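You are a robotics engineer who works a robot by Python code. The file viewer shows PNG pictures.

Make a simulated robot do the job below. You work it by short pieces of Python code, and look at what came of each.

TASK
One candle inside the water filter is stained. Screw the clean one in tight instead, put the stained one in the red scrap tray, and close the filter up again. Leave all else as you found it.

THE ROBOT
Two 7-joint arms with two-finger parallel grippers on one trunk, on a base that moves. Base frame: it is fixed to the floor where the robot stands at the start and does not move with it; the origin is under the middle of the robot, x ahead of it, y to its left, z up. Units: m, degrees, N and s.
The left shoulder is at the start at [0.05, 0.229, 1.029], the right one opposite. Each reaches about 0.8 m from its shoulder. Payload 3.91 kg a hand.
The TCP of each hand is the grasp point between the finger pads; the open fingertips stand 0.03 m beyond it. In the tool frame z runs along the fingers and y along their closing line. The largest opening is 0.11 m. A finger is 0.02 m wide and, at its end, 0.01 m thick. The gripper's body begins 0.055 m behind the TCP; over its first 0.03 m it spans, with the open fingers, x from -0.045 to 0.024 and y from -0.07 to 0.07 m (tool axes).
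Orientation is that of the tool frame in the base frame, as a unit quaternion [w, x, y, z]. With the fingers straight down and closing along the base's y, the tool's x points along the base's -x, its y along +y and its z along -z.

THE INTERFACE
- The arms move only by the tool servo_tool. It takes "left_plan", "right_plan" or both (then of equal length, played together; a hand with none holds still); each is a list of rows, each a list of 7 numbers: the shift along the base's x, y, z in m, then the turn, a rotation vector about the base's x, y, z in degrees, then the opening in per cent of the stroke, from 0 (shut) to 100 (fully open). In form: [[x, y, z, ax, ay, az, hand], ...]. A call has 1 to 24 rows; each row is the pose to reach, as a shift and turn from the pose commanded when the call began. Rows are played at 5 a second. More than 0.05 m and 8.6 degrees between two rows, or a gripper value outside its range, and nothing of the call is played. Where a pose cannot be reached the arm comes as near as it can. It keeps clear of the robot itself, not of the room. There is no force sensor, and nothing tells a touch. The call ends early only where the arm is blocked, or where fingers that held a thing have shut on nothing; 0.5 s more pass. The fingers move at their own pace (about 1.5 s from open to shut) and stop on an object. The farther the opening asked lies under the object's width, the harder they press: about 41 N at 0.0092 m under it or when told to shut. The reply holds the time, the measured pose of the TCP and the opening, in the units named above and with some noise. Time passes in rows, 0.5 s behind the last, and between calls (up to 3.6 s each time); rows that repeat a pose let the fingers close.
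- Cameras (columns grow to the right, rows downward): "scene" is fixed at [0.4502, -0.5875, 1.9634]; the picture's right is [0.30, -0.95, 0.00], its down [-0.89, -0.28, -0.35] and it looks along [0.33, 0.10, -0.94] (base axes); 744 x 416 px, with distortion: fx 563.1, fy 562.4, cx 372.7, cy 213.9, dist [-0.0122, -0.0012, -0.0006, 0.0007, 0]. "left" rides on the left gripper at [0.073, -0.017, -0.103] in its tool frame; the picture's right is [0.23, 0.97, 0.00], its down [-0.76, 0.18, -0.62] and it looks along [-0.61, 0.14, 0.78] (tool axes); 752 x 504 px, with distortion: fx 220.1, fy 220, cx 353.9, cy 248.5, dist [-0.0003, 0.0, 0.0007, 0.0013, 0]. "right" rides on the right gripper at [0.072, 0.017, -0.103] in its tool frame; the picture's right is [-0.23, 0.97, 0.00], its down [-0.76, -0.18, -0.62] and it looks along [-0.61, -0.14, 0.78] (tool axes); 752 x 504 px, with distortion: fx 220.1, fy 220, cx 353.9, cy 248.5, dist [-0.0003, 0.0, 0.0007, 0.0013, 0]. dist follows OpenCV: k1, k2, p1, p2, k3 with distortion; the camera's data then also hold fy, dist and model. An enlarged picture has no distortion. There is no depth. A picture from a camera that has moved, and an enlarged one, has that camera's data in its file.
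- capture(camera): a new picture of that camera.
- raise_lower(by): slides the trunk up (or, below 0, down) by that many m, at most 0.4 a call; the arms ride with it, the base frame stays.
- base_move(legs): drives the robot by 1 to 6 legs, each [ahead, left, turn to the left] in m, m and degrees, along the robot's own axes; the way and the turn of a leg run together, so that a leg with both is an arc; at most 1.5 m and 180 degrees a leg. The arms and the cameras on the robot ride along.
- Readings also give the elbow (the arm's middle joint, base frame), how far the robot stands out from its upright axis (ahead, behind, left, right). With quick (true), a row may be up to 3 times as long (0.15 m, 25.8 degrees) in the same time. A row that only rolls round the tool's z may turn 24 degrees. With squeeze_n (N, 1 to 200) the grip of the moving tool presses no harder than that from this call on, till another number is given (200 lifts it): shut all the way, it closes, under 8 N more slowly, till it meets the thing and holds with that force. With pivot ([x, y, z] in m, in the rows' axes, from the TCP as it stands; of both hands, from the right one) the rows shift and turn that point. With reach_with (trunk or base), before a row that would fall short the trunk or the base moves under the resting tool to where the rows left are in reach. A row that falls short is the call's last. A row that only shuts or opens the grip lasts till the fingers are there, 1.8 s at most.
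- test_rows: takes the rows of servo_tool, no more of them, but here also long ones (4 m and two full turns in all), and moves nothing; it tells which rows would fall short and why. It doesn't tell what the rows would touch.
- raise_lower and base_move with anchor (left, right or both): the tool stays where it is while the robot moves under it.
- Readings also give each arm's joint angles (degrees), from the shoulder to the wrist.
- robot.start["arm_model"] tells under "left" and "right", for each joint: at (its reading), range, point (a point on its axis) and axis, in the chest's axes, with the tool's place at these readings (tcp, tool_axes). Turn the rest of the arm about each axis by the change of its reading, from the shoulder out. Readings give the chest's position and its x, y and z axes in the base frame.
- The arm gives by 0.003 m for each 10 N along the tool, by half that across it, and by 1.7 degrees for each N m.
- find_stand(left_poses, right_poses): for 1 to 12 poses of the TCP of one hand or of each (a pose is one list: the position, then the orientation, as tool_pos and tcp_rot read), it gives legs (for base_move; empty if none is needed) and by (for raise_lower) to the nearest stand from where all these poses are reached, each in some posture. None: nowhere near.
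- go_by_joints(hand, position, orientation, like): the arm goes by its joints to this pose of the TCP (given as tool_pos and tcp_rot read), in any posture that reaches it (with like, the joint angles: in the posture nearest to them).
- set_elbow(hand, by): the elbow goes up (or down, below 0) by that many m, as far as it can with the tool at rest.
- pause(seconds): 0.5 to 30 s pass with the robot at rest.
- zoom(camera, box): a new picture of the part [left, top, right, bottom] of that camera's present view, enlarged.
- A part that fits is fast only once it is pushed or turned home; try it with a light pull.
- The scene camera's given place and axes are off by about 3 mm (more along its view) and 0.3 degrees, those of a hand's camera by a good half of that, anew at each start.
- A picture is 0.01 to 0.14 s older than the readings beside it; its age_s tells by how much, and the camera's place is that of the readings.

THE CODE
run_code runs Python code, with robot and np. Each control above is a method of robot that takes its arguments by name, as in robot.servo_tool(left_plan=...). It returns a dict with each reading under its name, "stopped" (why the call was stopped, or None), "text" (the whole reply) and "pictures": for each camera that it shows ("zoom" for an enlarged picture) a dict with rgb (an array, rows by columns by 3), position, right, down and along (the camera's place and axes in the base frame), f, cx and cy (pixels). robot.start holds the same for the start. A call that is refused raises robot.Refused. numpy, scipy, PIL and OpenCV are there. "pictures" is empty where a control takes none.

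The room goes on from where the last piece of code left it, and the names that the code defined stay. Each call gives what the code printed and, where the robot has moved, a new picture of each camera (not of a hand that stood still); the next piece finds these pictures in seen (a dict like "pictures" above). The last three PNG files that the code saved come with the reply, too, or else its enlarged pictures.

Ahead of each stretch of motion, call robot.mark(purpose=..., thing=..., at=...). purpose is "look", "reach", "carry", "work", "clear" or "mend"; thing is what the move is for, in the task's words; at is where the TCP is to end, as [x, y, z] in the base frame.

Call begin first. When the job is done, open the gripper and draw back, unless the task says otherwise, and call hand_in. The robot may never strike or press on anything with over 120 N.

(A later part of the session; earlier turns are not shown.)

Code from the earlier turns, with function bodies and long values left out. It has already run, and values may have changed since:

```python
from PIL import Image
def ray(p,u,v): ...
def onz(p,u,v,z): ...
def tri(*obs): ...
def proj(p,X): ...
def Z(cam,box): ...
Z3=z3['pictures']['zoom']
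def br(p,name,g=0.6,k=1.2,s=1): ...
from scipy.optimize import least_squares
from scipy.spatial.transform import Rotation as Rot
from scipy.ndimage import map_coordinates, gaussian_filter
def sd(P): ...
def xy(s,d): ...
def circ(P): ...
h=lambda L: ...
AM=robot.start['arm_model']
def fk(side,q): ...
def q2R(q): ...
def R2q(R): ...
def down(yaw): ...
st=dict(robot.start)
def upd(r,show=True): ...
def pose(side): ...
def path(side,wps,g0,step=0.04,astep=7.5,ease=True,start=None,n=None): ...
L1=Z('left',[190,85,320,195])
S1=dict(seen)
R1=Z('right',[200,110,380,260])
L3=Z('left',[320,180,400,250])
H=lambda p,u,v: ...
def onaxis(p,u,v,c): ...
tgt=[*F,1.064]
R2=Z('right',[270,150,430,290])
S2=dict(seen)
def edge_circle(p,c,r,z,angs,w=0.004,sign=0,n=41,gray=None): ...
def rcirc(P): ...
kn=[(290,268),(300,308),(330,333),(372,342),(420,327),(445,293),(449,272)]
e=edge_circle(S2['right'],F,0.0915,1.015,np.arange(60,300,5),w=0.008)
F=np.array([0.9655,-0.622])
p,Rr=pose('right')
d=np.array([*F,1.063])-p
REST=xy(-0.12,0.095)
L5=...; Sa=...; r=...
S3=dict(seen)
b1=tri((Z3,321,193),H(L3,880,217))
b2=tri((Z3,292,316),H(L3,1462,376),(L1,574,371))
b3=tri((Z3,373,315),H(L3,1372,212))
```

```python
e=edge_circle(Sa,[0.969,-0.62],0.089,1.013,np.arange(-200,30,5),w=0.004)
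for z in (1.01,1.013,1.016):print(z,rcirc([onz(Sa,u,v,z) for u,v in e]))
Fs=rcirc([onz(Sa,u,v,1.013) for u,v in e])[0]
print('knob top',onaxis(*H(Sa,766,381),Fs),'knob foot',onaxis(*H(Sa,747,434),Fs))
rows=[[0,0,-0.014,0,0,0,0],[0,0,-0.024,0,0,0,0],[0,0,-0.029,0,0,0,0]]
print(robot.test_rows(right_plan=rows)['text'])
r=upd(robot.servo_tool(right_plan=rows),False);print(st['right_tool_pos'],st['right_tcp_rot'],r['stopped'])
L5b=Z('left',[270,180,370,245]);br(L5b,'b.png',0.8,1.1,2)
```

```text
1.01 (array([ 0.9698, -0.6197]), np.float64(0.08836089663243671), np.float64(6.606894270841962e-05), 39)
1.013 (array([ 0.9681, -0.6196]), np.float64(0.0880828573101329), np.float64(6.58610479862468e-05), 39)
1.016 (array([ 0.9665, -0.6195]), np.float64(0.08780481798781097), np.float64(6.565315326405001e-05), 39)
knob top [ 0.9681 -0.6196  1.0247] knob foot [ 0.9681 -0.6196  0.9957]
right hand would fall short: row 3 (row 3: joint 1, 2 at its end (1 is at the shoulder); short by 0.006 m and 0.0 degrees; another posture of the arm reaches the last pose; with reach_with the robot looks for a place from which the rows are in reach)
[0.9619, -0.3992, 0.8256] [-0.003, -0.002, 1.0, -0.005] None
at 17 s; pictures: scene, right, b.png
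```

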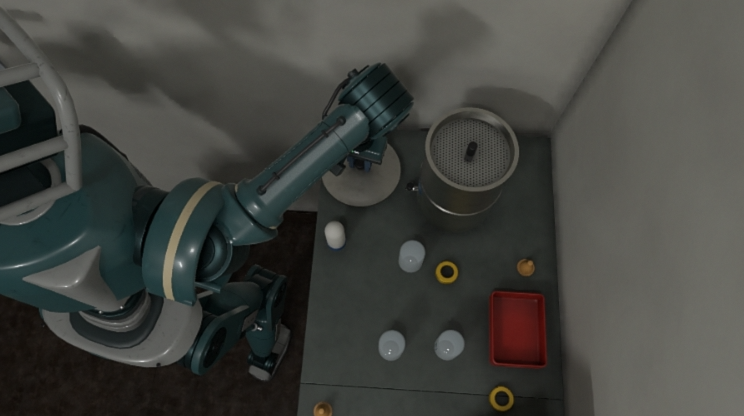

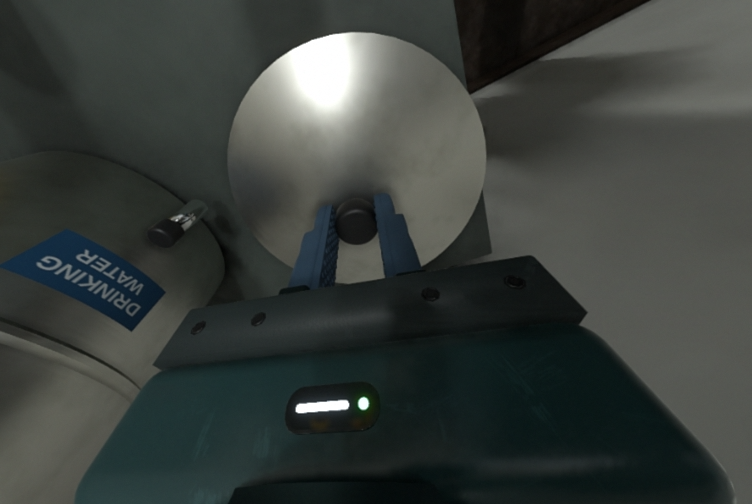

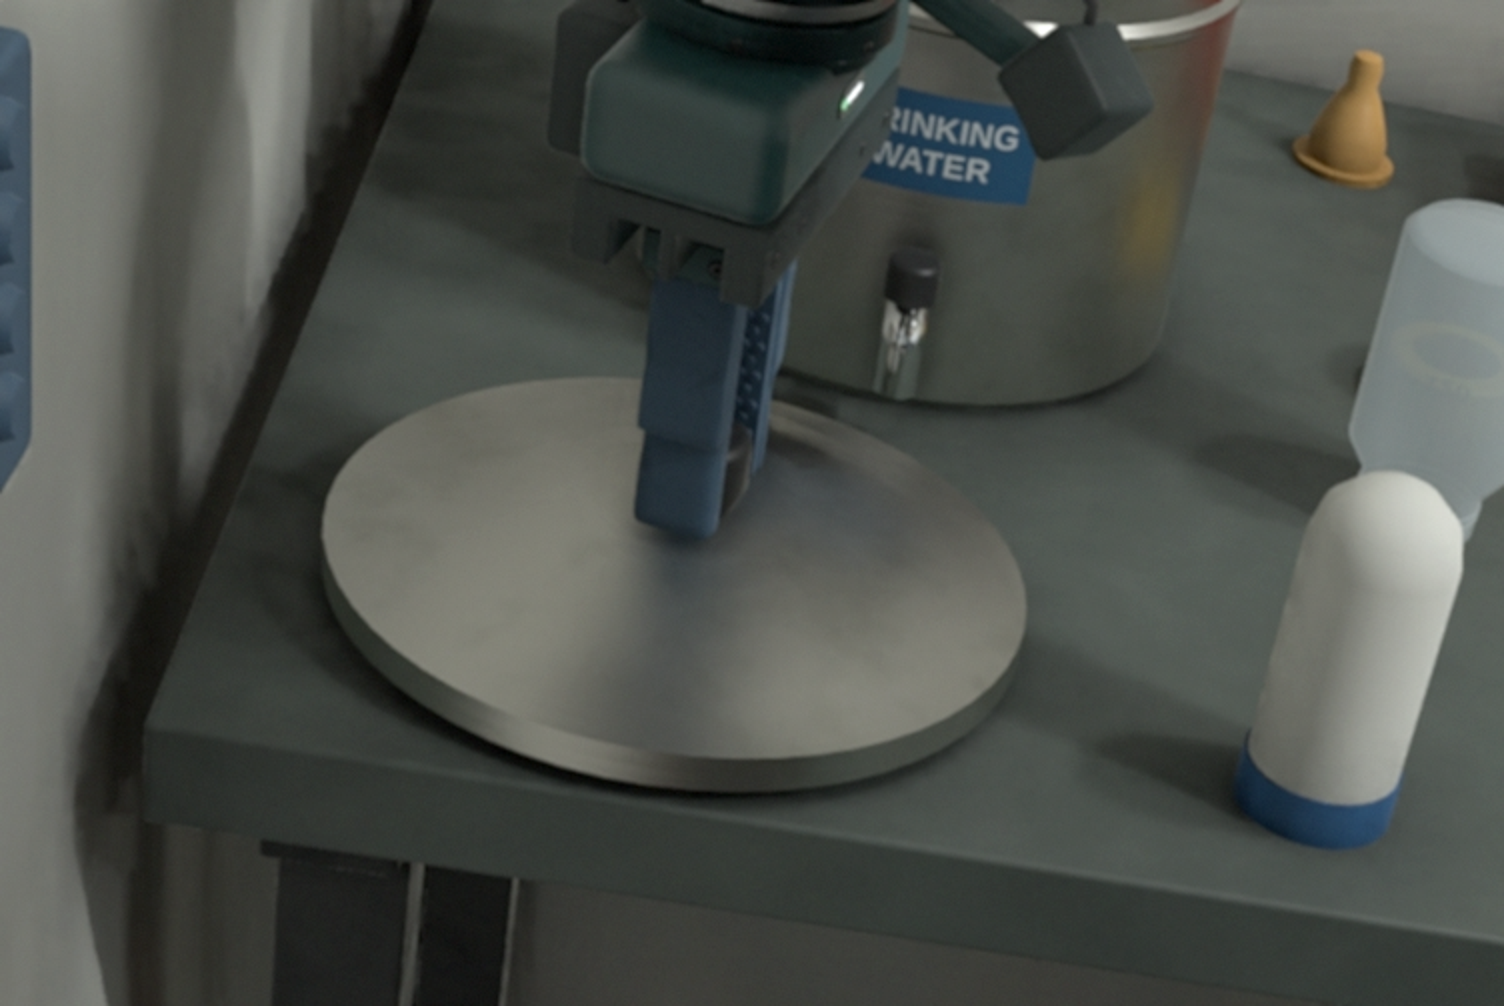

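```python
print(st['right_joint angles'],st['right_elbow'],st['chest position'])
RNG=np.array(AM['right']['range'])
def swiv(pts):
    s,e,w=pts[1],pts[3],pts[5];n=(w-s)/np.linalg.norm(w-s)
    up=np.array([0,0,1.])-n*n[2];up/=np.linalg.norm(up);out=np.cross(n,up)
    v=e-s;return np.degrees(np.arctan2(v@out,v@up))   # 0 up, 90 out (right of the line), 180 down
def ik(P,Rr,sw,q0,chest=None):
    ch=np.array(st['chest position']) if chest is None else np.array(chest)
    def res(q):
        t,M,pts=fk('right',q)
        return np.r_[(t+ch-P)*100,(Rot.from_matrix(M)*Rr.inv()).as_rotvec()*20,((swiv(pts)-sw+180)%360-180)*0.1]
    s=least_squares(res,np.array(q0,float));return s.x,s.cost,fk('right',s.x)[2]+ch
print('swivel now',swiv(fk('right',st['right_joint angles'])[2]),'start',swiv(fk('right',AM['right']['at'])[2]))
SREST=xy(-0.435,0.07);print(SREST)
for cz in (1.2,1.12):
  ch=[0.554,-0.0715,cz]
  for n,P in dict(lid=[*REST,0.819],strainer=[*SREST,0.80],strainer_up=[*SREST,0.95],candle=[0.782,-0.399,0.84],filt=[*F,1.0],filt_hi=[*F,1.12],tray=[0.71,-0.82,0.86]).items():
    q=AM['right']['at']
    for sw in (40,60,80,100,120):
        q,c,pts=ik(np.array(P),down(0),sw,q,ch)
        m=np.minimum(q-RNG[:,0],RNG[:,1]-q)
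        print(cz,n,sw,np.round(q),'margin',round(m.min()),'j',m.argmin()+1,'elbow',np.round(pts[3],2),'' if c<1e-3 else 'X')
```

```text
[-66.7, 146.7, 11.2, 101.7, 110.3, -25.3, 40.2] [0.8479, -0.4654, 1.2863] [0.554, -0.0716, 1.2]
swivel now 25.881025573811506 start 77.84537695694515
[ 0.6512 -0.4521]
1.2 lid 40 [-72. 136.  23. 101.  96. -35.  46.] margin -6 j 1 elbow [ 0.83 -0.51  1.25] 
1.2 lid 60 [-86. 123.  47. 101.  84. -51.  46.] margin -20 j 1 elbow [ 0.79 -0.55  1.2 ] 
1.2 lid 80 [-113.  117.   84.  101.   73.  -66.   42.] margin -47 j 1 elbow [ 0.75 -0.57  1.14] 
1.2 lid 100 [-144.  121.  124.  101.   63.  -81.   36.] margin -78 j 1 elbow [ 0.71 -0.56  1.07] 
1.2 lid 120 [-161.  132.  151.  101.   51.  -94.   27.] margin -95 j 1 elbow [ 0.69 -0.52  1.  ] 
1.2 strainer 40 [-107.   70.   39.  137.   33.  -45.   49.] margin -41 j 1 elbow [ 0.51 -0.6   1.21] 
1.2 strainer 60 [-85.  55.  28. 137.  39. -56.  29.] margin -19 j 1 elbow [ 0.43 -0.56  1.17] 
1.2 strainer 80 [-73.  38.  27. 137.  40. -68.  13.] margin -7 j 1 elbow [ 0.38 -0.5   1.11] 
1.2 strainer 100 [-63.  22.  30. 137.  37. -80.  -2.] margin 3 j 1 elbow [ 0.36 -0.43  1.06] 
1.2 strainer 120 [-53.   7.  35. 137.  31. -91. -18.] margin 7 j 4 elbow [ 0.37 -0.35  1.  ] 
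1.2 strainer_up 40 [ 36. 138. -89. 155.  69. -40.  28.] margin -11 j 4 elbow [ 0.48 -0.52  1.37] 
1.2 strainer_up 60 [  62.  139. -101.  155.   71.  -59.   19.] margin -11 j 4 elbow [ 0.41 -0.52  1.3 ] 
1.2 strainer_up 80 [  86.  145. -110.  155.   71.  -78.   12.] margin -11 j 4 elbow [ 0.36 -0.5   1.21] 
1.2 strainer_up 100 [ 107.  152. -116.  155.   68.  -96.    5.] margin -11 j 4 elbow [ 0.35 -0.46  1.12] 
1.2 strainer_up 120 [ 125.  161. -118.  155.   62. -114.   -3.] margin -14 j 2 elbow [ 0.37 -0.42  1.03] 
1.2 candle 40 [-54. 118.  -2. 136.  51. -40.  79.] margin 8 j 4 elbow [ 0.73 -0.57  1.27] 
1.2 candle 60 [-58. 100.  10. 136.  55. -55.  64.] margin 8 j 1 elbow [ 0.66 -0.61  1.21] 
1.2 candle 80 [-28.  81. -12. 136.  54. -70.  51.] margin 8 j 4 elbow [ 0.6  -0.61  1.14] 
1.2 candle 100 [-33.  63.   1. 136.  49. -85.  39.] margin 8 j 4 elbow [ 0.54 -0.58  1.07] 
1.2 candle 120 [-31.  45.   8. 136.  42. -98.  26.] margin 8 j 4 elbow [ 0.51 -0.52  1.  ] 
1.2 filt 40 [-32. 125.  -6.  83. 131. -58. -11.] margin 22 j 2 elbow [ 0.71 -0.56  1.34] 
1.2 filt 60 [-32. 112.  10.  83. 112. -69.  -3.] margin 34 j 1 elbow [ 0.68 -0.59  1.29] 
1.2 filt 80 [-56. 100.  48.  83.  97. -82.   0.] margin 10 j 1 elbow [ 0.67 -0.6   1.23] 
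1.2 filt 100 [-133.  101.  139.   83.   82.  -96.    0.] margin -67 j 1 elbow [ 0.67 -0.6   1.16] 
1.2 filt 120 [-151.  113.  172.   83.   66. -109.   -4.] margin -85 j 1 elbow [ 0.68 -0.59  1.1 ] 
1.2 filt_hi 40 [-19. 133. -10.  79. 139. -72. -16.] margin 14 j 2 elbow [ 0.69 -0.53  1.39] 
1.2 filt_hi 60 [-18. 120.   5.  79. 121. -82.  -7.] margin 27 j 2 elbow [ 0.67 -0.57  1.34] 
1.2 filt_hi 80 [-27. 108.  28.  79. 106. -93.  -2.] margin 22 j 6 elbow [ 0.67 -0.59  1.29] 
1.2 filt_hi 100 [ -69.  101.   85.   79.   91. -106.   -0.] margin -3 j 1 elbow [ 0.68 -0.6   1.23] 
1.2 filt_hi 120 [-117.  107.  148.   79.   75. -119.   -2.] margin -51 j 1 elbow [ 0.7  -0.59  1.17] 
1.2 tray 40 [ 44. 100. -96.  59. 129. -53. -55.] margin 35 j 5 elbow [ 0.58 -0.61  1.22] 
1.2 tray 60 [  91.  103. -125.   59.  109.  -62.  -49.] margin 22 j 3 elbow [ 0.55 -0.61  1.19] 
1.2 tray 80 [ 118.  109. -133.   59.   91.  -71.  -47.] margin 14 j 3 elbow [ 0.53 -0.6   1.15] 
1.2 tray 100 [ 137.  116. -133.   59.   74.  -81.  -49.] margin 14 j 3 elbow [ 0.53 -0.59  1.1 ] 
1.2 tray 120 [ 152.  122. -128.   59.   56.  -90.  -53.] margin 18 j 1 elbow [ 0.54 -0.57  1.06] 
1.12 lid 40 [-55. 136.  16. 109. 106. -40.  40.] margin 11 j 2 elbow [ 0.8  -0.51  1.24] 
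1.12 lid 60 [-66. 122.  38. 109.  92. -56.  44.] margin 0 j 1 elbow [ 0.77 -0.56  1.18] 
1.12 lid 80 [-96. 113.  76. 109.  81. -73.  43.] margin -30 j 1 elbow [ 0.74 -0.58  1.1 ] 
1.12 lid 100 [-135.  116.  124.  109.   71.  -89.   39.] margin -69 j 1 elbow [ 0.72 -0.57  1.02] 
1.12 lid 120 [-155.  128.  153.  109.   59. -103.   32.] margin -89 j 1 elbow [ 0.7  -0.54  0.95] 
1.12 strainer 40 [  46.  121. -108.  148.   46.  -44.   43.] margin -4 j 4 elbow [ 0.5  -0.58  1.22] 
1.12 strainer 60 [  75.  130. -126.  148.   52.  -59.   26.] margin -4 j 4 elbow [ 0.42 -0.55  1.16] 
1.12 strainer 80 [  95.  142. -133.  148.   52.  -74.   13.] margin -4 j 4 elbow [ 0.37 -0.5   1.08] 
1.12 strainer 100 [ 111.  156. -135.  148.   50.  -89.    1.] margin -9 j 2 elbow [ 0.35 -0.44  1.01] 
1.12 strainer 120 [ 125.  169. -133.  148.   44. -103.  -13.] margin -22 j 2 elbow [ 0.37 -0.37  0.93] 
1.12 strainer_up 40 [ 35. 160. -71. 157. 110. -43.  -3.] margin -13 j 4 elbow [ 0.44 -0.42  1.36] 
1.12 strainer_up 60 [ 55. 154. -74. 157. 103. -62.   4.] margin -13 j 4 elbow [ 0.38 -0.45  1.28] 
1.12 strainer_up 80 [ 77. 150. -79. 157.  99. -81.   8.] margin -13 j 4 elbow [ 0.35 -0.47  1.18] 
1.12 strainer_up 100 [  99.  147.  -85.  157.   96. -101.   11.] margin -13 j 4 elbow [ 0.36 -0.49  1.08] 
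1.12 strainer_up 120 [ 122.  147.  -93.  157.   94. -121.   12.] margin -13 j 4 elbow [ 0.4  -0.49  0.99] 
1.12 candle 40 [-24. 125. -18. 145.  71. -39.  67.] margin -1 j 4 elbow [ 0.69 -0.56  1.27] 
1.12 candle 60 [ -9. 107. -25. 145.  71. -57.  58.] margin -1 j 4 elbow [ 0.64 -0.6   1.2 ] 
1.12 candle 80 [  85.   97. -111.  145.   69.  -75.   51.] margin -1 j 4 elbow [ 0.59 -0.61  1.11] 
1.12 candle 100 [ 141.  112. -159.  145.   64.  -93.   43.] margin -12 j 3 elbow [ 0.55 -0.59  1.02] 
1.12 candle 120 [ 153.  130. -163.  145.   57. -110.   34.] margin -16 j 3 elbow [ 0.53 -0.54  0.94] 
1.12 filt 40 [-22. 130. -10.  81. 136. -67. -14.] margin 17 j 2 elbow [ 0.7  -0.54  1.3 ] 
1.12 filt 60 [-21. 117.   5.  81. 119. -77.  -6.] margin 30 j 2 elbow [ 0.67 -0.58  1.25] 
1.12 filt 80 [-32. 105.  30.  81. 103. -90.  -1.] margin 25 j 6 elbow [ 0.67 -0.6   1.19] 
1.12 filt 100 [ -90.   99.  103.   81.   88. -103.    0.] margin -24 j 1 elbow [ 0.67 -0.6   1.12] 
1.12 filt 120 [-132.  108.  159.   81.   72. -116.   -2.] margin -66 j 1 elbow [ 0.69 -0.59  1.07] 
1.12 filt_hi 40 [-16. 137.  -9.  71. 143. -83. -19.] margin 10 j 2 elbow [ 0.69 -0.51  1.33] 
1.12 filt_hi 60 [-16. 126.   8.  71. 126. -91. -11.] margin 21 j 2 elbow [ 0.67 -0.55  1.29] 
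1.12 filt_hi 80 [ -23.  115.   30.   71.  111. -102.   -5.] margin 13 j 6 elbow [ 0.68 -0.58  1.24] 
1.12 filt_hi 100 [ -47.  108.   69.   71.   95. -113.   -3.] margin 2 j 6 elbow [ 0.69 -0.59  1.19] 
1.12 filt_hi 120 [ -84.  109.  121.   71.   79. -125.   -3.] margin -18 j 1 elbow [ 0.72 -0.59  1.14] 
1.12 tray 40 [ 28. 109. -78.  65. 131. -58. -54.] margin 33 j 5 elbow [ 0.57 -0.6   1.2 ] 
1.12 tray 60 [ 61. 108. -92.  65. 112. -68. -47.] margin 39 j 2 elbow [ 0.53 -0.6   1.16] 
1.12 tray 80 [  93.  110. -105.   65.   94.  -78.  -45.] margin 37 j 6 elbow [ 0.52 -0.6   1.11] 
1.12 tray 100 [ 120.  114. -114.   65.   78.  -89.  -46.] margin 26 j 6 elbow [ 0.51 -0.59  1.06] 
1.12 tray 120 [ 142.  118. -116.   65.   60.  -99.  -50.] margin 16 j 6 elbow [ 0.53 -0.58  1.01]
at 17 s; pictures: none, as the robot has not moved
```

```python
robot.mark(purpose='carry',thing='water filter lid',at=[*REST,0.82])
r=upd(robot.raise_lower(by=-0.07,anchor='right'))
```

```text
STOPPED: None
clock: 19.1
left_tool_pos: [0.7649, 0.237, 1.0995]
left_tcp_rot: [0.449, 0.546, -0.448, 0.548]
left_finger_gap: 0.1101
left_joint angles: [71.9, 127.9, -87.9, 129.9, 4.8, 77.0, -107.0]
left_elbow: [0.4388, 0.4152, 1.1843]
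right_tool_pos: [0.9622, -0.399, 0.8257]
right_tcp_rot: [-0.003, -0.004, 1.0, -0.004]
right_finger_gap: 0.0261
right_joint angles: [-53.3, 142.9, 10.7, 108.2, 114.1, -34.0, 36.3]
right_elbow: [0.8141, -0.4865, 1.2624]
trunk travel left (down, up): [-0.349, 0.154]
robot x, y, heading: [0.5516, -0.065, -0.1]
stands out: [0.464, 0.295, 0.546, 0.483]
chest position: [0.553, -0.0725, 1.129]
chest axes: [[1.0, -0.0029, 0.0], [0.0029, 1.0, 0.0001], [0.0, -0.0001, 1.0]]
at 19 s; pictures: scene, left
```

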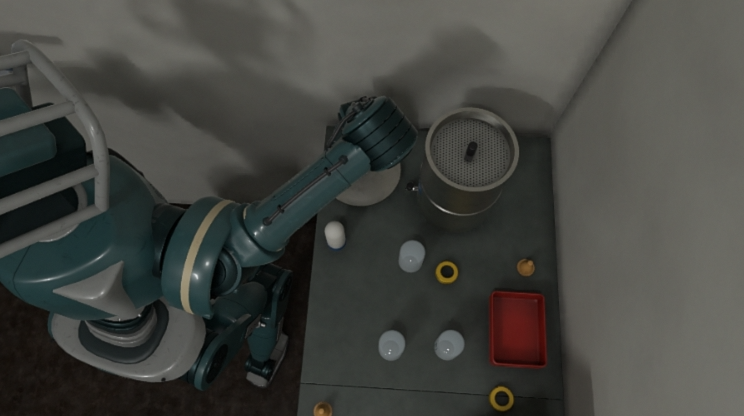

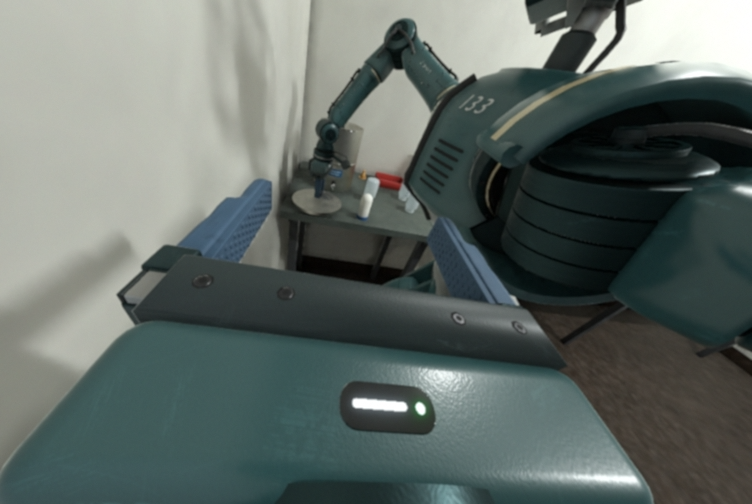

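```python
rows=[[0,0,-0.006,0,0,0,0],[0,0,-0.006,0,0,0,42]]
t=robot.test_rows(right_plan=rows)['text'];print(t)
assert t.startswith('every')
r=upd(robot.servo_tool(right_plan=rows),False);print(st['right_tool_pos'],st['right_tcp_rot'],st['right_finger_gap'],r['stopped'])
LIDREST=pose('right');LIDPIC=r['pictures']['right']
tgt=[F[0],F[1]+0.02,1.10]
rows=path('right',[([*LIDREST[0][:2],0.90],down(0),42),([0.963,-0.44,1.04],down(0),42),([0.964,-0.50,1.09],down(0),42),(tgt,down(0),42)],42,step=0.038)
t=robot.test_rows(right_plan=rows)['text'];print(len(rows),t)
assert t.startswith('every')
robot.mark(purpose='reach',thing='strainer inside the water filter',at=tgt)
r=upd(robot.servo_tool(right_plan=rows))
Image.fromarray(LIDPIC['rgb']).save('a.png')
```

```text
every row is in reach
[0.9619, -0.3986, 0.8209] [-0.003, -0.004, 1.0, -0.004] 0.0463 None
Traceback (most recent call last):
  File "code20", line 6, in <module>
    LIDREST=pose('right');LIDPIC=r['pictures']['right']
                                 ~~~~~~~~~~~~~^^^^^^^^^
KeyError: 'right'
at 20 s; pictures: scene, right, left
```

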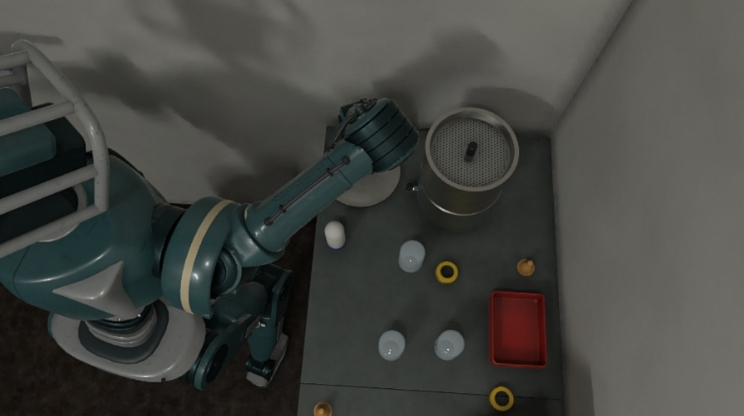

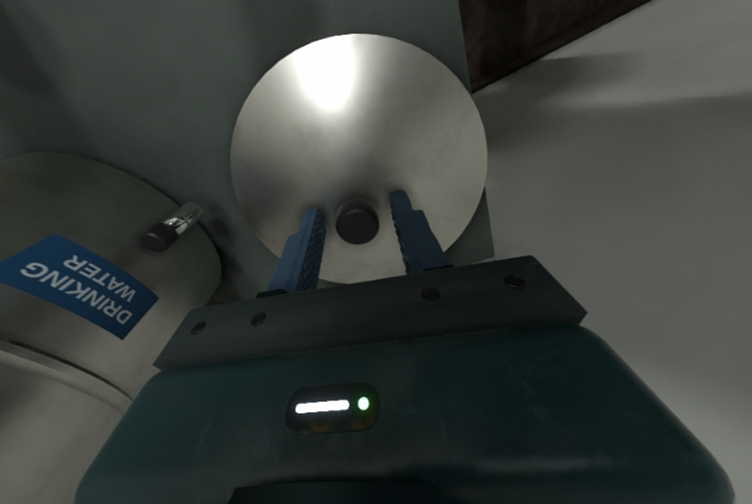

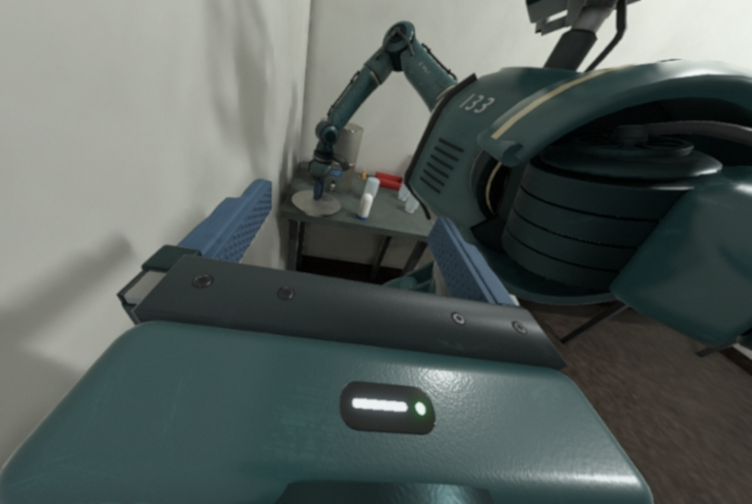

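```python
LIDPIC=seen['right']
tgt=[F[0],F[1]+0.01,1.10]
rows=path('right',[([*LIDREST[0][:2],0.90],down(0),42),([0.963,-0.44,1.04],down(0),42),([0.964,-0.50,1.09],down(0),42),(tgt,down(0),42)],42,step=0.038)
t=robot.test_rows(right_plan=rows)['text'];print(len(rows),t)
assert t.startswith('every')
robot.mark(purpose='reach',thing='strainer inside the water filter',at=tgt)
r=upd(robot.servo_tool(right_plan=rows))
print(swiv(fk('right',st['right_joint angles'])[2]))
SREST=xy(-0.428,0.075)
ch=[0.559,0.004,1.13]
for n,P in dict(lid=[*REST,0.819],strainer=[*SREST,0.80],strainer_up=[*SREST,0.92],candle=[0.782,-0.399,0.84],candle_up=[0.782,-0.399,0.94],filt=[F[0]+.02,F[1]-.035,0.96],filt_hi=[F[0]+.02,F[1]-.035,1.12],tray=[*xy(-0.46,0.43),0.85]).items():
    q=st['right_joint angles']
    for sw in (35,50,65,80):
        q,c,pts=ik(np.array(P),down(0),sw,q,ch)
        m=np.minimum(q-RNG[:,0],RNG[:,1]-q)
        print(n,sw,np.round(q),'margin',round(m.min()),'j',m.argmin()+1,'elbow',np.round(pts[3],2),'' if c<1e-3 else 'X')
```

```text
12 every row is in reach
STOPPED: None
clock: 22.6
left_tool_pos: [0.7649, 0.2371, 1.099]
left_tcp_rot: [0.447, 0.547, -0.447, 0.548]
left_finger_gap: 0.1101
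left_joint angles: [71.8, 127.9, -88.1, 129.9, 4.7, 76.9, -107.2]
left_elbow: [0.4394, 0.4147, 1.1811]
right_tool_pos: [0.9659, -0.6132, 1.0989]
right_tcp_rot: [0.001, 0.0, 1.0, 0.002]
right_finger_gap: 0.0463
right_joint angles: [-17.5, 120.6, 12.5, 76.0, 120.3, -90.3, -6.0]
right_elbow: [0.6693, -0.5657, 1.2775]
right joints allow a turn about the tool's z of: [190.0, -170.0]
trunk travel left (down, up): [-0.349, 0.154]
robot x, y, heading: [0.5516, -0.065, -0.1]
stands out: [0.459, 0.295, 0.546, 0.597]
chest position: [0.5522, -0.0712, 1.1294]
chest axes: [[1.0, -0.0029, 0.0], [0.0029, 1.0, -0.0001], [0.0, 0.0001, 1.0]]
65.97159702745208
lid 35 [-51. 132.   6. 103. 114. -37.  23.] margin 15 j 1 elbow [ 0.78 -0.46  1.24] 
lid 50 [-56. 120.  19. 103. 101. -48.  28.] margin 10 j 1 elbow [ 0.75 -0.49  1.21] 
lid 65 [-69. 110.  41. 103.  91. -60.  30.] margin -3 j 1 elbow [ 0.73 -0.51  1.16] 
lid 80 [-104.  105.   84.  103.   82.  -72.   29.] margin -38 j 1 elbow [ 0.7  -0.52  1.1 ] 
strainer 35 [  40.  123. -102.  134.   65.  -33.   21.] margin 10 j 4 elbow [ 0.51 -0.49  1.25] 
strainer 50 [  62.  128. -114.  134.   67.  -46.   12.] margin 10 j 4 elbow [ 0.45 -0.48  1.21] 
strainer 65 [  80.  134. -121.  134.   66.  -59.    5.] margin 10 j 4 elbow [ 0.41 -0.46  1.15] 
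strainer 80 [  96.  142. -125.  134.   63.  -71.   -1.] margin 5 j 2 elbow [ 0.38 -0.43  1.1 ] 
strainer_up 35 [ 31. 148. -81. 142. 105. -36.  -9.] margin -1 j 2 elbow [ 0.48 -0.41  1.35] 
strainer_up 50 [ 47. 146. -85. 142.  98. -50.  -5.] margin 1 j 2 elbow [ 0.43 -0.41  1.3 ] 
strainer_up 65 [ 64. 146. -89. 142.  93. -65.  -4.] margin 1 j 2 elbow [ 0.39 -0.42  1.24] 
strainer_up 80 [ 81. 146. -93. 142.  88. -79.  -4.] margin 1 j 2 elbow [ 0.37 -0.42  1.17] 
candle 35 [-10. 123. -39. 136.  80. -33.  42.] margin 8 j 4 elbow [ 0.65 -0.49  1.28] 
candle 50 [ 11. 113. -51. 136.  78. -47.  38.] margin 8 j 4 elbow [ 0.6  -0.52  1.24] 
candle 65 [ 47. 107. -79. 136.  75. -60.  34.] margin 8 j 4 elbow [ 0.56 -0.53  1.18] 
candle 80 [  91.  109. -115.  136.   72.  -74.   30.] margin 8 j 4 elbow [ 0.52 -0.52  1.12] 
candle_up 35 [  8. 140. -41. 140. 113. -39.  16.] margin 4 j 4 elbow [ 0.59 -0.43  1.36] 
candle_up 50 [ 22. 130. -45. 140. 104. -52.  22.] margin 4 j 4 elbow [ 0.55 -0.47  1.31] 
candle_up 65 [ 40. 121. -54. 140.  98. -66.  25.] margin 4 j 4 elbow [ 0.52 -0.5   1.25] 
candle_up 80 [ 67. 114. -73. 140.  93. -80.  27.] margin 4 j 4 elbow [ 0.51 -0.52  1.18] 
filt 35 [-49. 124.   2.  48. 143. -72. -34.] margin 17 j 1 elbow [ 0.75 -0.48  1.23] 
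filt 50 [-52. 118.  18.  48. 128. -76. -30.] margin 14 j 1 elbow [ 0.74 -0.5   1.21] 
filt 65 [-58. 112.  38.  48. 114. -82. -27.] margin 8 j 1 elbow [ 0.73 -0.51  1.18] 
filt 80 [-71. 109.  64.  48. 100. -88. -25.] margin -5 j 1 elbow [ 0.72 -0.51  1.16] 
filt_hi 35 [-44. 132.   1.  29. 147. -95. -41.] margin 15 j 2 elbow [ 0.77 -0.46  1.27] 
filt_hi 50 [-45. 128.  16.  29. 132. -98. -38.] margin 17 j 6 elbow [ 0.76 -0.47  1.26] 
filt_hi 65 [ -47.  125.   33.   29.  118. -101.  -35.] margin 14 j 6 elbow [ 0.76 -0.47  1.24] 
filt_hi 80 [ -52.  122.   51.   29.  104. -104.  -34.] margin 11 j 6 elbow [ 0.76 -0.48  1.23] 
tray 35 [-23.  94. -32.  31. 143. -69. -70.] margin 21 j 5 elbow [ 0.63 -0.53  1.13] 
tray 50 [ 46.  92. -87.  31. 127. -72. -67.] margin 29 j 4 elbow [ 0.62 -0.54  1.12] 
tray 65 [ 121.   94. -147.   31.  112.  -75.  -65.] margin 0 j 3 elbow [ 0.61 -0.54  1.11] 
tray 80 [ 141.   97. -152.   31.   97.  -79.  -64.] margin -5 j 3 elbow [ 0.6  -0.53  1.09]
at 23 s; pictures: scene, right
```

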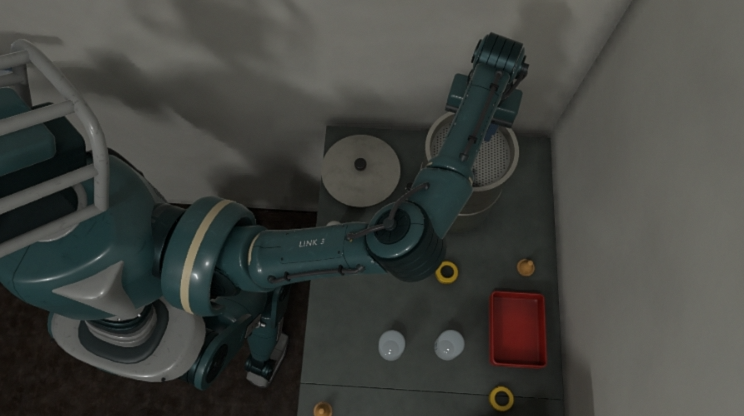

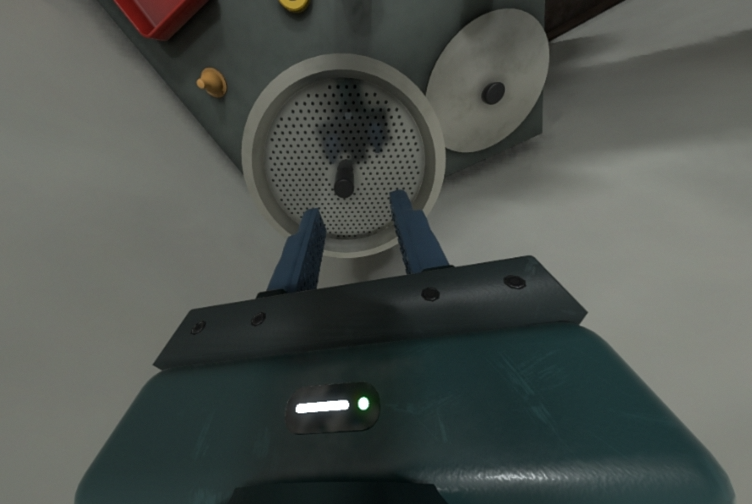

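```python
r=upd(robot.base_move(legs=[[0.0,0.07,0]],anchor='right'))
R4=Z('right',[230,45,460,265]);L7=Z('left',[300,110,390,160])
br(R4,'a.png',0.7,1.2,2);br(L7,'b.png',0.9,1.1,2)
```

```text
STOPPED: None
clock: 24.7
left_tool_pos: [0.7634, 0.3082, 1.0996]
left_tcp_rot: [0.447, 0.548, -0.447, 0.548]
left_finger_gap: 0.1101
left_joint angles: [71.9, 127.9, -88.1, 129.9, 4.7, 77.0, -107.2]
left_elbow: [0.437, 0.4848, 1.186]
right_tool_pos: [0.9664, -0.6127, 1.0993]
right_tcp_rot: [0.001, 0.0, 1.0, 0.002]
right_finger_gap: 0.0463
right_joint angles: [-25.9, 120.5, 14.7, 58.9, 120.7, -92.4, -19.7]
right_elbow: [0.6936, -0.4964, 1.2658]
trunk travel left (down, up): [-0.35, 0.153]
robot x, y, heading: [0.5544, 0.0013, -0.0]
stands out: [0.459, 0.295, 0.546, 0.666]
chest position: [0.5525, -0.0019, 1.1303]
chest axes: [[1.0, -0.0015, 0.0], [0.0015, 1.0, 0.0], [0.0, 0.0, 1.0]]
at 25 s; pictures: scene, left, a.png, b.png
```

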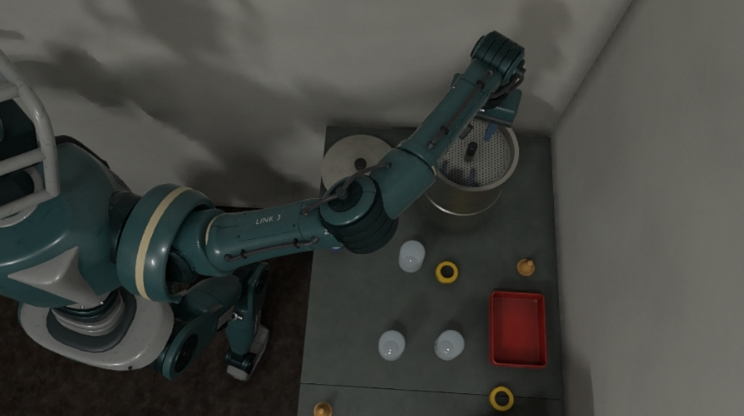

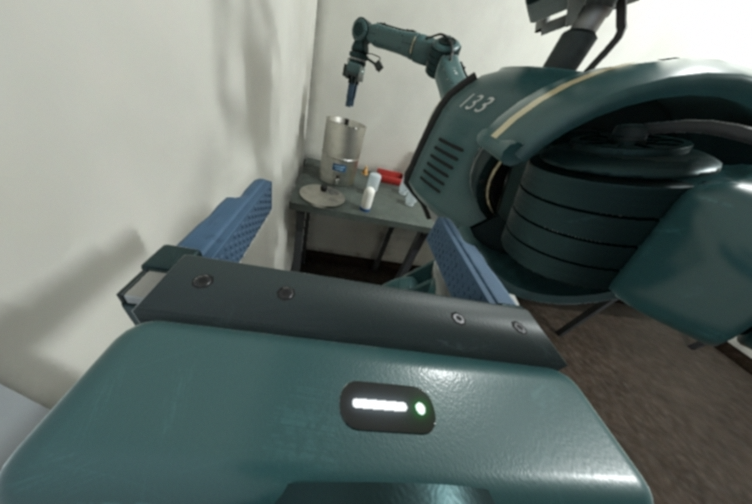

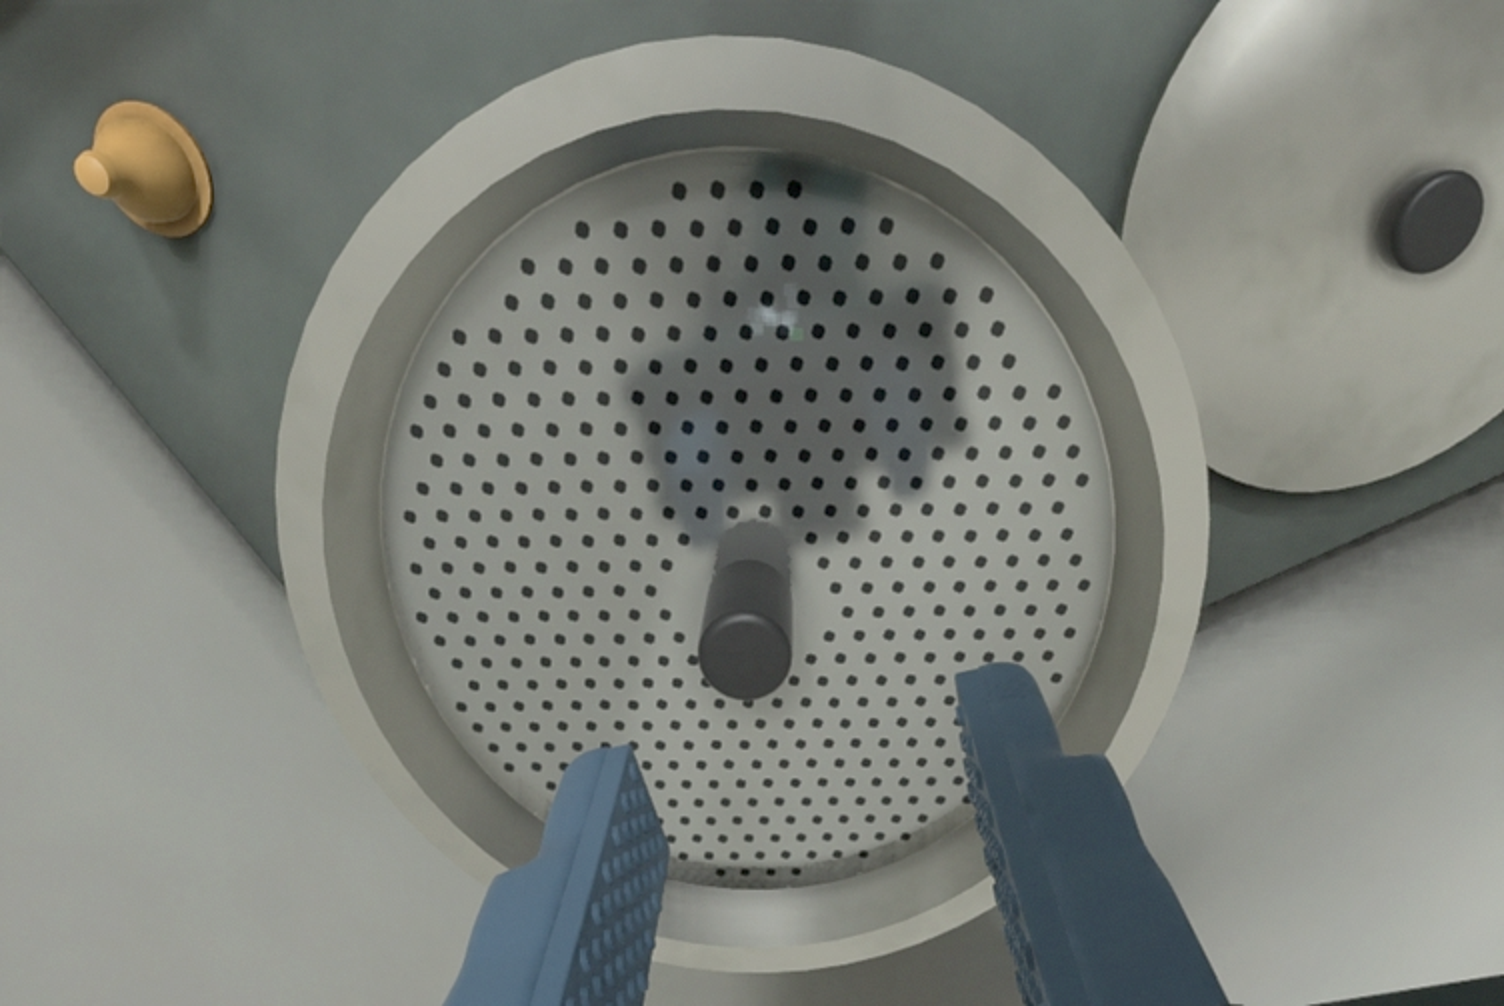

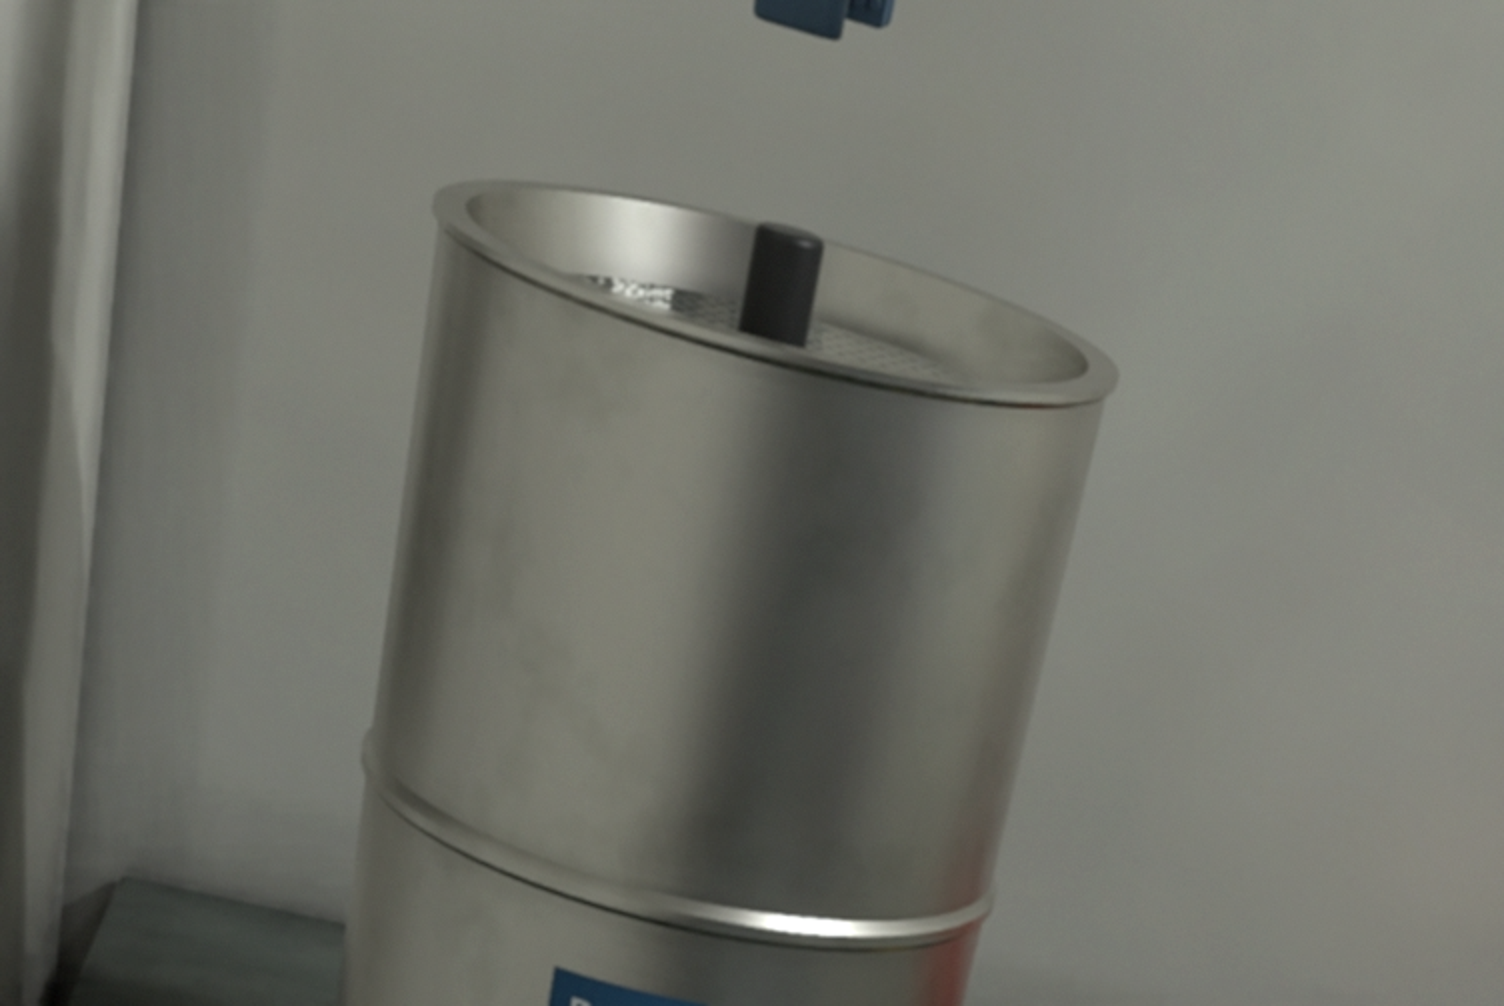

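```python
e=edge_circle(R4,F,0.088,1.013,np.arange(0,360,4),w=0.005)
for z in (1.008,1.01,1.013,1.016):print('flange',z,rcirc([onz(R4,u,v,z) for u,v in e]))
fl=h([(381,500),(440,292),(730,147),(1000,248),(1114,520),(1080,693),(760,866),(420,672)])
for z in (0.99,0.993,0.996):print('floor',z,circ([onz(R4,u,v,z) for u,v in fl]))
print('knob',tri(H(R4,745,658),H(L7,790,233)),tri(H(R4,745,658),H(Sa,766,381)))
p,Rr=pose('right');print(proj(L7,[p+Rr.apply([.01,.033,.03]),p+Rr.apply([-.01,.033,.03])])*2)
```

```text
flange 1.008 (array([ 0.9668, -0.6231]), np.float64(0.0892446614534461), np.float64(0.00011196646668769816), 62)
flange 1.01 (array([ 0.9661, -0.6228]), np.float64(0.08832223601205443), np.float64(0.00011080919054623306), 62)
flange 1.013 (array([ 0.9649, -0.6224]), np.float64(0.08693859784998698), np.float64(0.00010907327633401339), 62)
flange 1.016 (array([ 0.9638, -0.622 ]), np.float64(0.0855549596879184), np.float64(0.00010733736212180018), 62)
floor 0.99 (array([ 0.964, -0.622]), np.float64(0.07516582479091367), np.float64(0.001788076050007577))
floor 0.993 (array([ 0.963 , -0.6217]), np.float64(0.07409964287899373), np.float64(0.001762713269156389))
floor 0.996 (array([ 0.962 , -0.6213]), np.float64(0.07303346096705944), np.float64(0.001737350488305196))
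knob (array([ 0.9643, -0.6225,  1.0238]), [0.0009347443638099459, 0.0009347443638097513]) (array([ 0.9554, -0.6189,  1.0478]), [4.685497263846525e-05, 4.685497263854569e-05])
[[818.2051  38.0444]
 [736.2489  13.2342]]
at 25 s; pictures: none, as the robot has not moved
```

```python
FS=np.array([0.9657,-0.6226])
tgt=[*FS,1.028]
rows=path('right',[([*FS,1.06],down(0),38),(tgt,down(0),32)],42,step=0.03)
rows.append(rows[-1][:6]+[0])
robot.mark(purpose='reach',thing='strainer inside the water filter',at=tgt)
r=upd(robot.servo_tool(right_plan=rows))
STRGRIP=pose('right')
R5=Z('right',[210,20,500,290])
SREST=xy(-0.421,0.085)
w1=xy(-0.28,0.25);w2=xy(-0.38,0.15)
rows=path('right',[([*FS,1.07],down(0),0),([*w1,1.078],down(0),0),([*w2,0.97],down(0),0),([*SREST,0.905],down(0),0),([*SREST,0.82],down(0),0)],0,step=0.033)
print(len(rows),robot.test_rows(right_plan=rows)['text'])
for x in rows: P=STRGRIP[0]+x[:3];print(np.round(sd(P),3),round(P[2],3),round(np.linalg.norm(P[:2]-F),3))
```

```text
STOPPED: None
clock: 26.4
left_tool_pos: [0.7635, 0.3083, 1.0996]
left_tcp_rot: [0.448, 0.546, -0.448, 0.548]
left_finger_gap: 0.1101
left_joint angles: [71.9, 127.9, -88.1, 129.9, 4.7, 77.0, -107.2]
left_elbow: [0.437, 0.4848, 1.186]
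right_tool_pos: [0.9636, -0.6228, 1.028]
right_tcp_rot: [0.001, 0.0, 1.0, 0.0]
right_finger_gap: 0.0169
right_joint angles: [-29.9, 115.2, 13.7, 63.0, 118.0, -84.3, -18.9]
right_elbow: [0.6873, -0.5082, 1.2378]
right joints allow a turn about the tool's z of: [210.0, -150.0]
trunk travel left (down, up): [-0.35, 0.153]
robot x, y, heading: [0.5544, 0.0014, -0.0]
stands out: [0.458, 0.295, 0.546, 0.677]
chest position: [0.5525, -0.0018, 1.1303]
chest axes: [[1.0, -0.0015, 0.0], [0.0015, 1.0, 0.0], [0.0, 0.0, 1.0]]
18 every row is in reach
[-0.172  0.312] 1.05 0.001
[-0.172  0.312] 1.071 0.001
[-0.19   0.303] 1.074 0.02
[-0.222  0.285] 1.077 0.057
[-0.257  0.265] 1.078 0.098
[-0.284  0.247] 1.078 0.13
[-0.305  0.231] 1.07 0.156
[-0.324  0.213] 1.052 0.181
[-0.341  0.196] 1.03 0.205
[-0.357  0.178] 1.005 0.229
[-0.373  0.159] 0.981 0.252
[-0.388  0.139] 0.96 0.276
[-0.405  0.113] 0.942 0.306
[-0.418  0.091] 0.922 0.33
[-0.421  0.085] 0.898 0.337
[-0.421  0.085] 0.869 0.337
[-0.421  0.085] 0.836 0.337
[-0.421  0.085] 0.82 0.337
at 26 s; pictures: scene, right, 058_zoom.png
```

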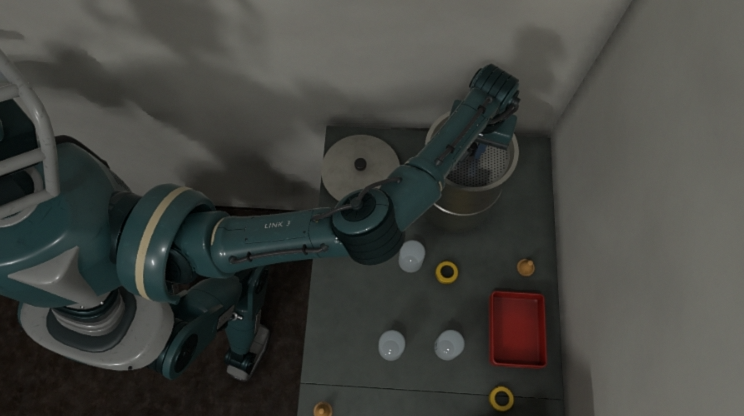

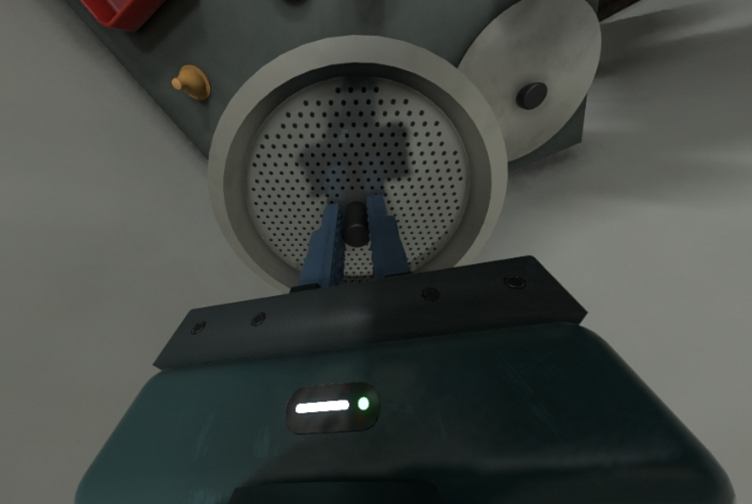

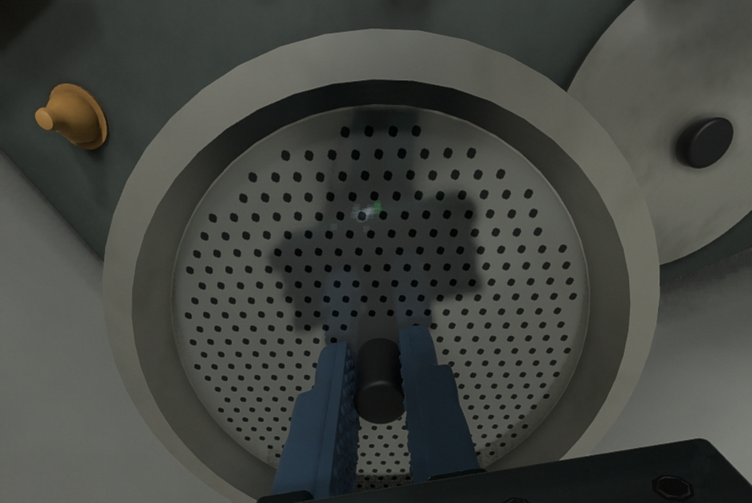

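```python
robot.mark(purpose='carry',thing='strainer inside the water filter',at=[*SREST,0.80])
r=upd(robot.servo_tool(right_plan=rows))
Sc=Z('scene',[410,100,530,200]);L8=Z('left',[345,165,435,230])
br(Sc,'a.png',0.6,1.2,2);br(L8,'b.png',0.8,1.1,2)
```

```text
STOPPED: None
clock: 30.5
left_tool_pos: [0.7635, 0.3082, 1.0997]
left_tcp_rot: [0.448, 0.547, -0.447, 0.548]
left_finger_gap: 0.1101
left_joint angles: [71.8, 127.9, -88.2, 129.9, 4.6, 77.0, -107.3]
left_elbow: [0.4399, 0.4852, 1.1852]
right_tool_pos: [0.6705, -0.4635, 0.8196]
right_tcp_rot: [0.0, 0.0, 1.0, -0.001]
right_finger_gap: 0.0168
right_joint angles: [44.9, 125.4, -98.5, 135.0, 72.9, -40.0, 15.5]
right_elbow: [0.4832, -0.4935, 1.2436]
right joints allow a turn about the tool's z of: [170.0, -360.0]
trunk travel left (down, up): [-0.35, 0.153]
robot x, y, heading: [0.5544, 0.0014, -0.0]
stands out: [0.295, 0.295, 0.546, 0.553]
chest position: [0.5522, -0.0023, 1.1308]
chest axes: [[1.0, -0.0015, 0.0], [0.0015, 1.0, 0.0001], [0.0, -0.0001, 1.0]]
at 30 s; pictures: scene, right, a.png, b.png
```

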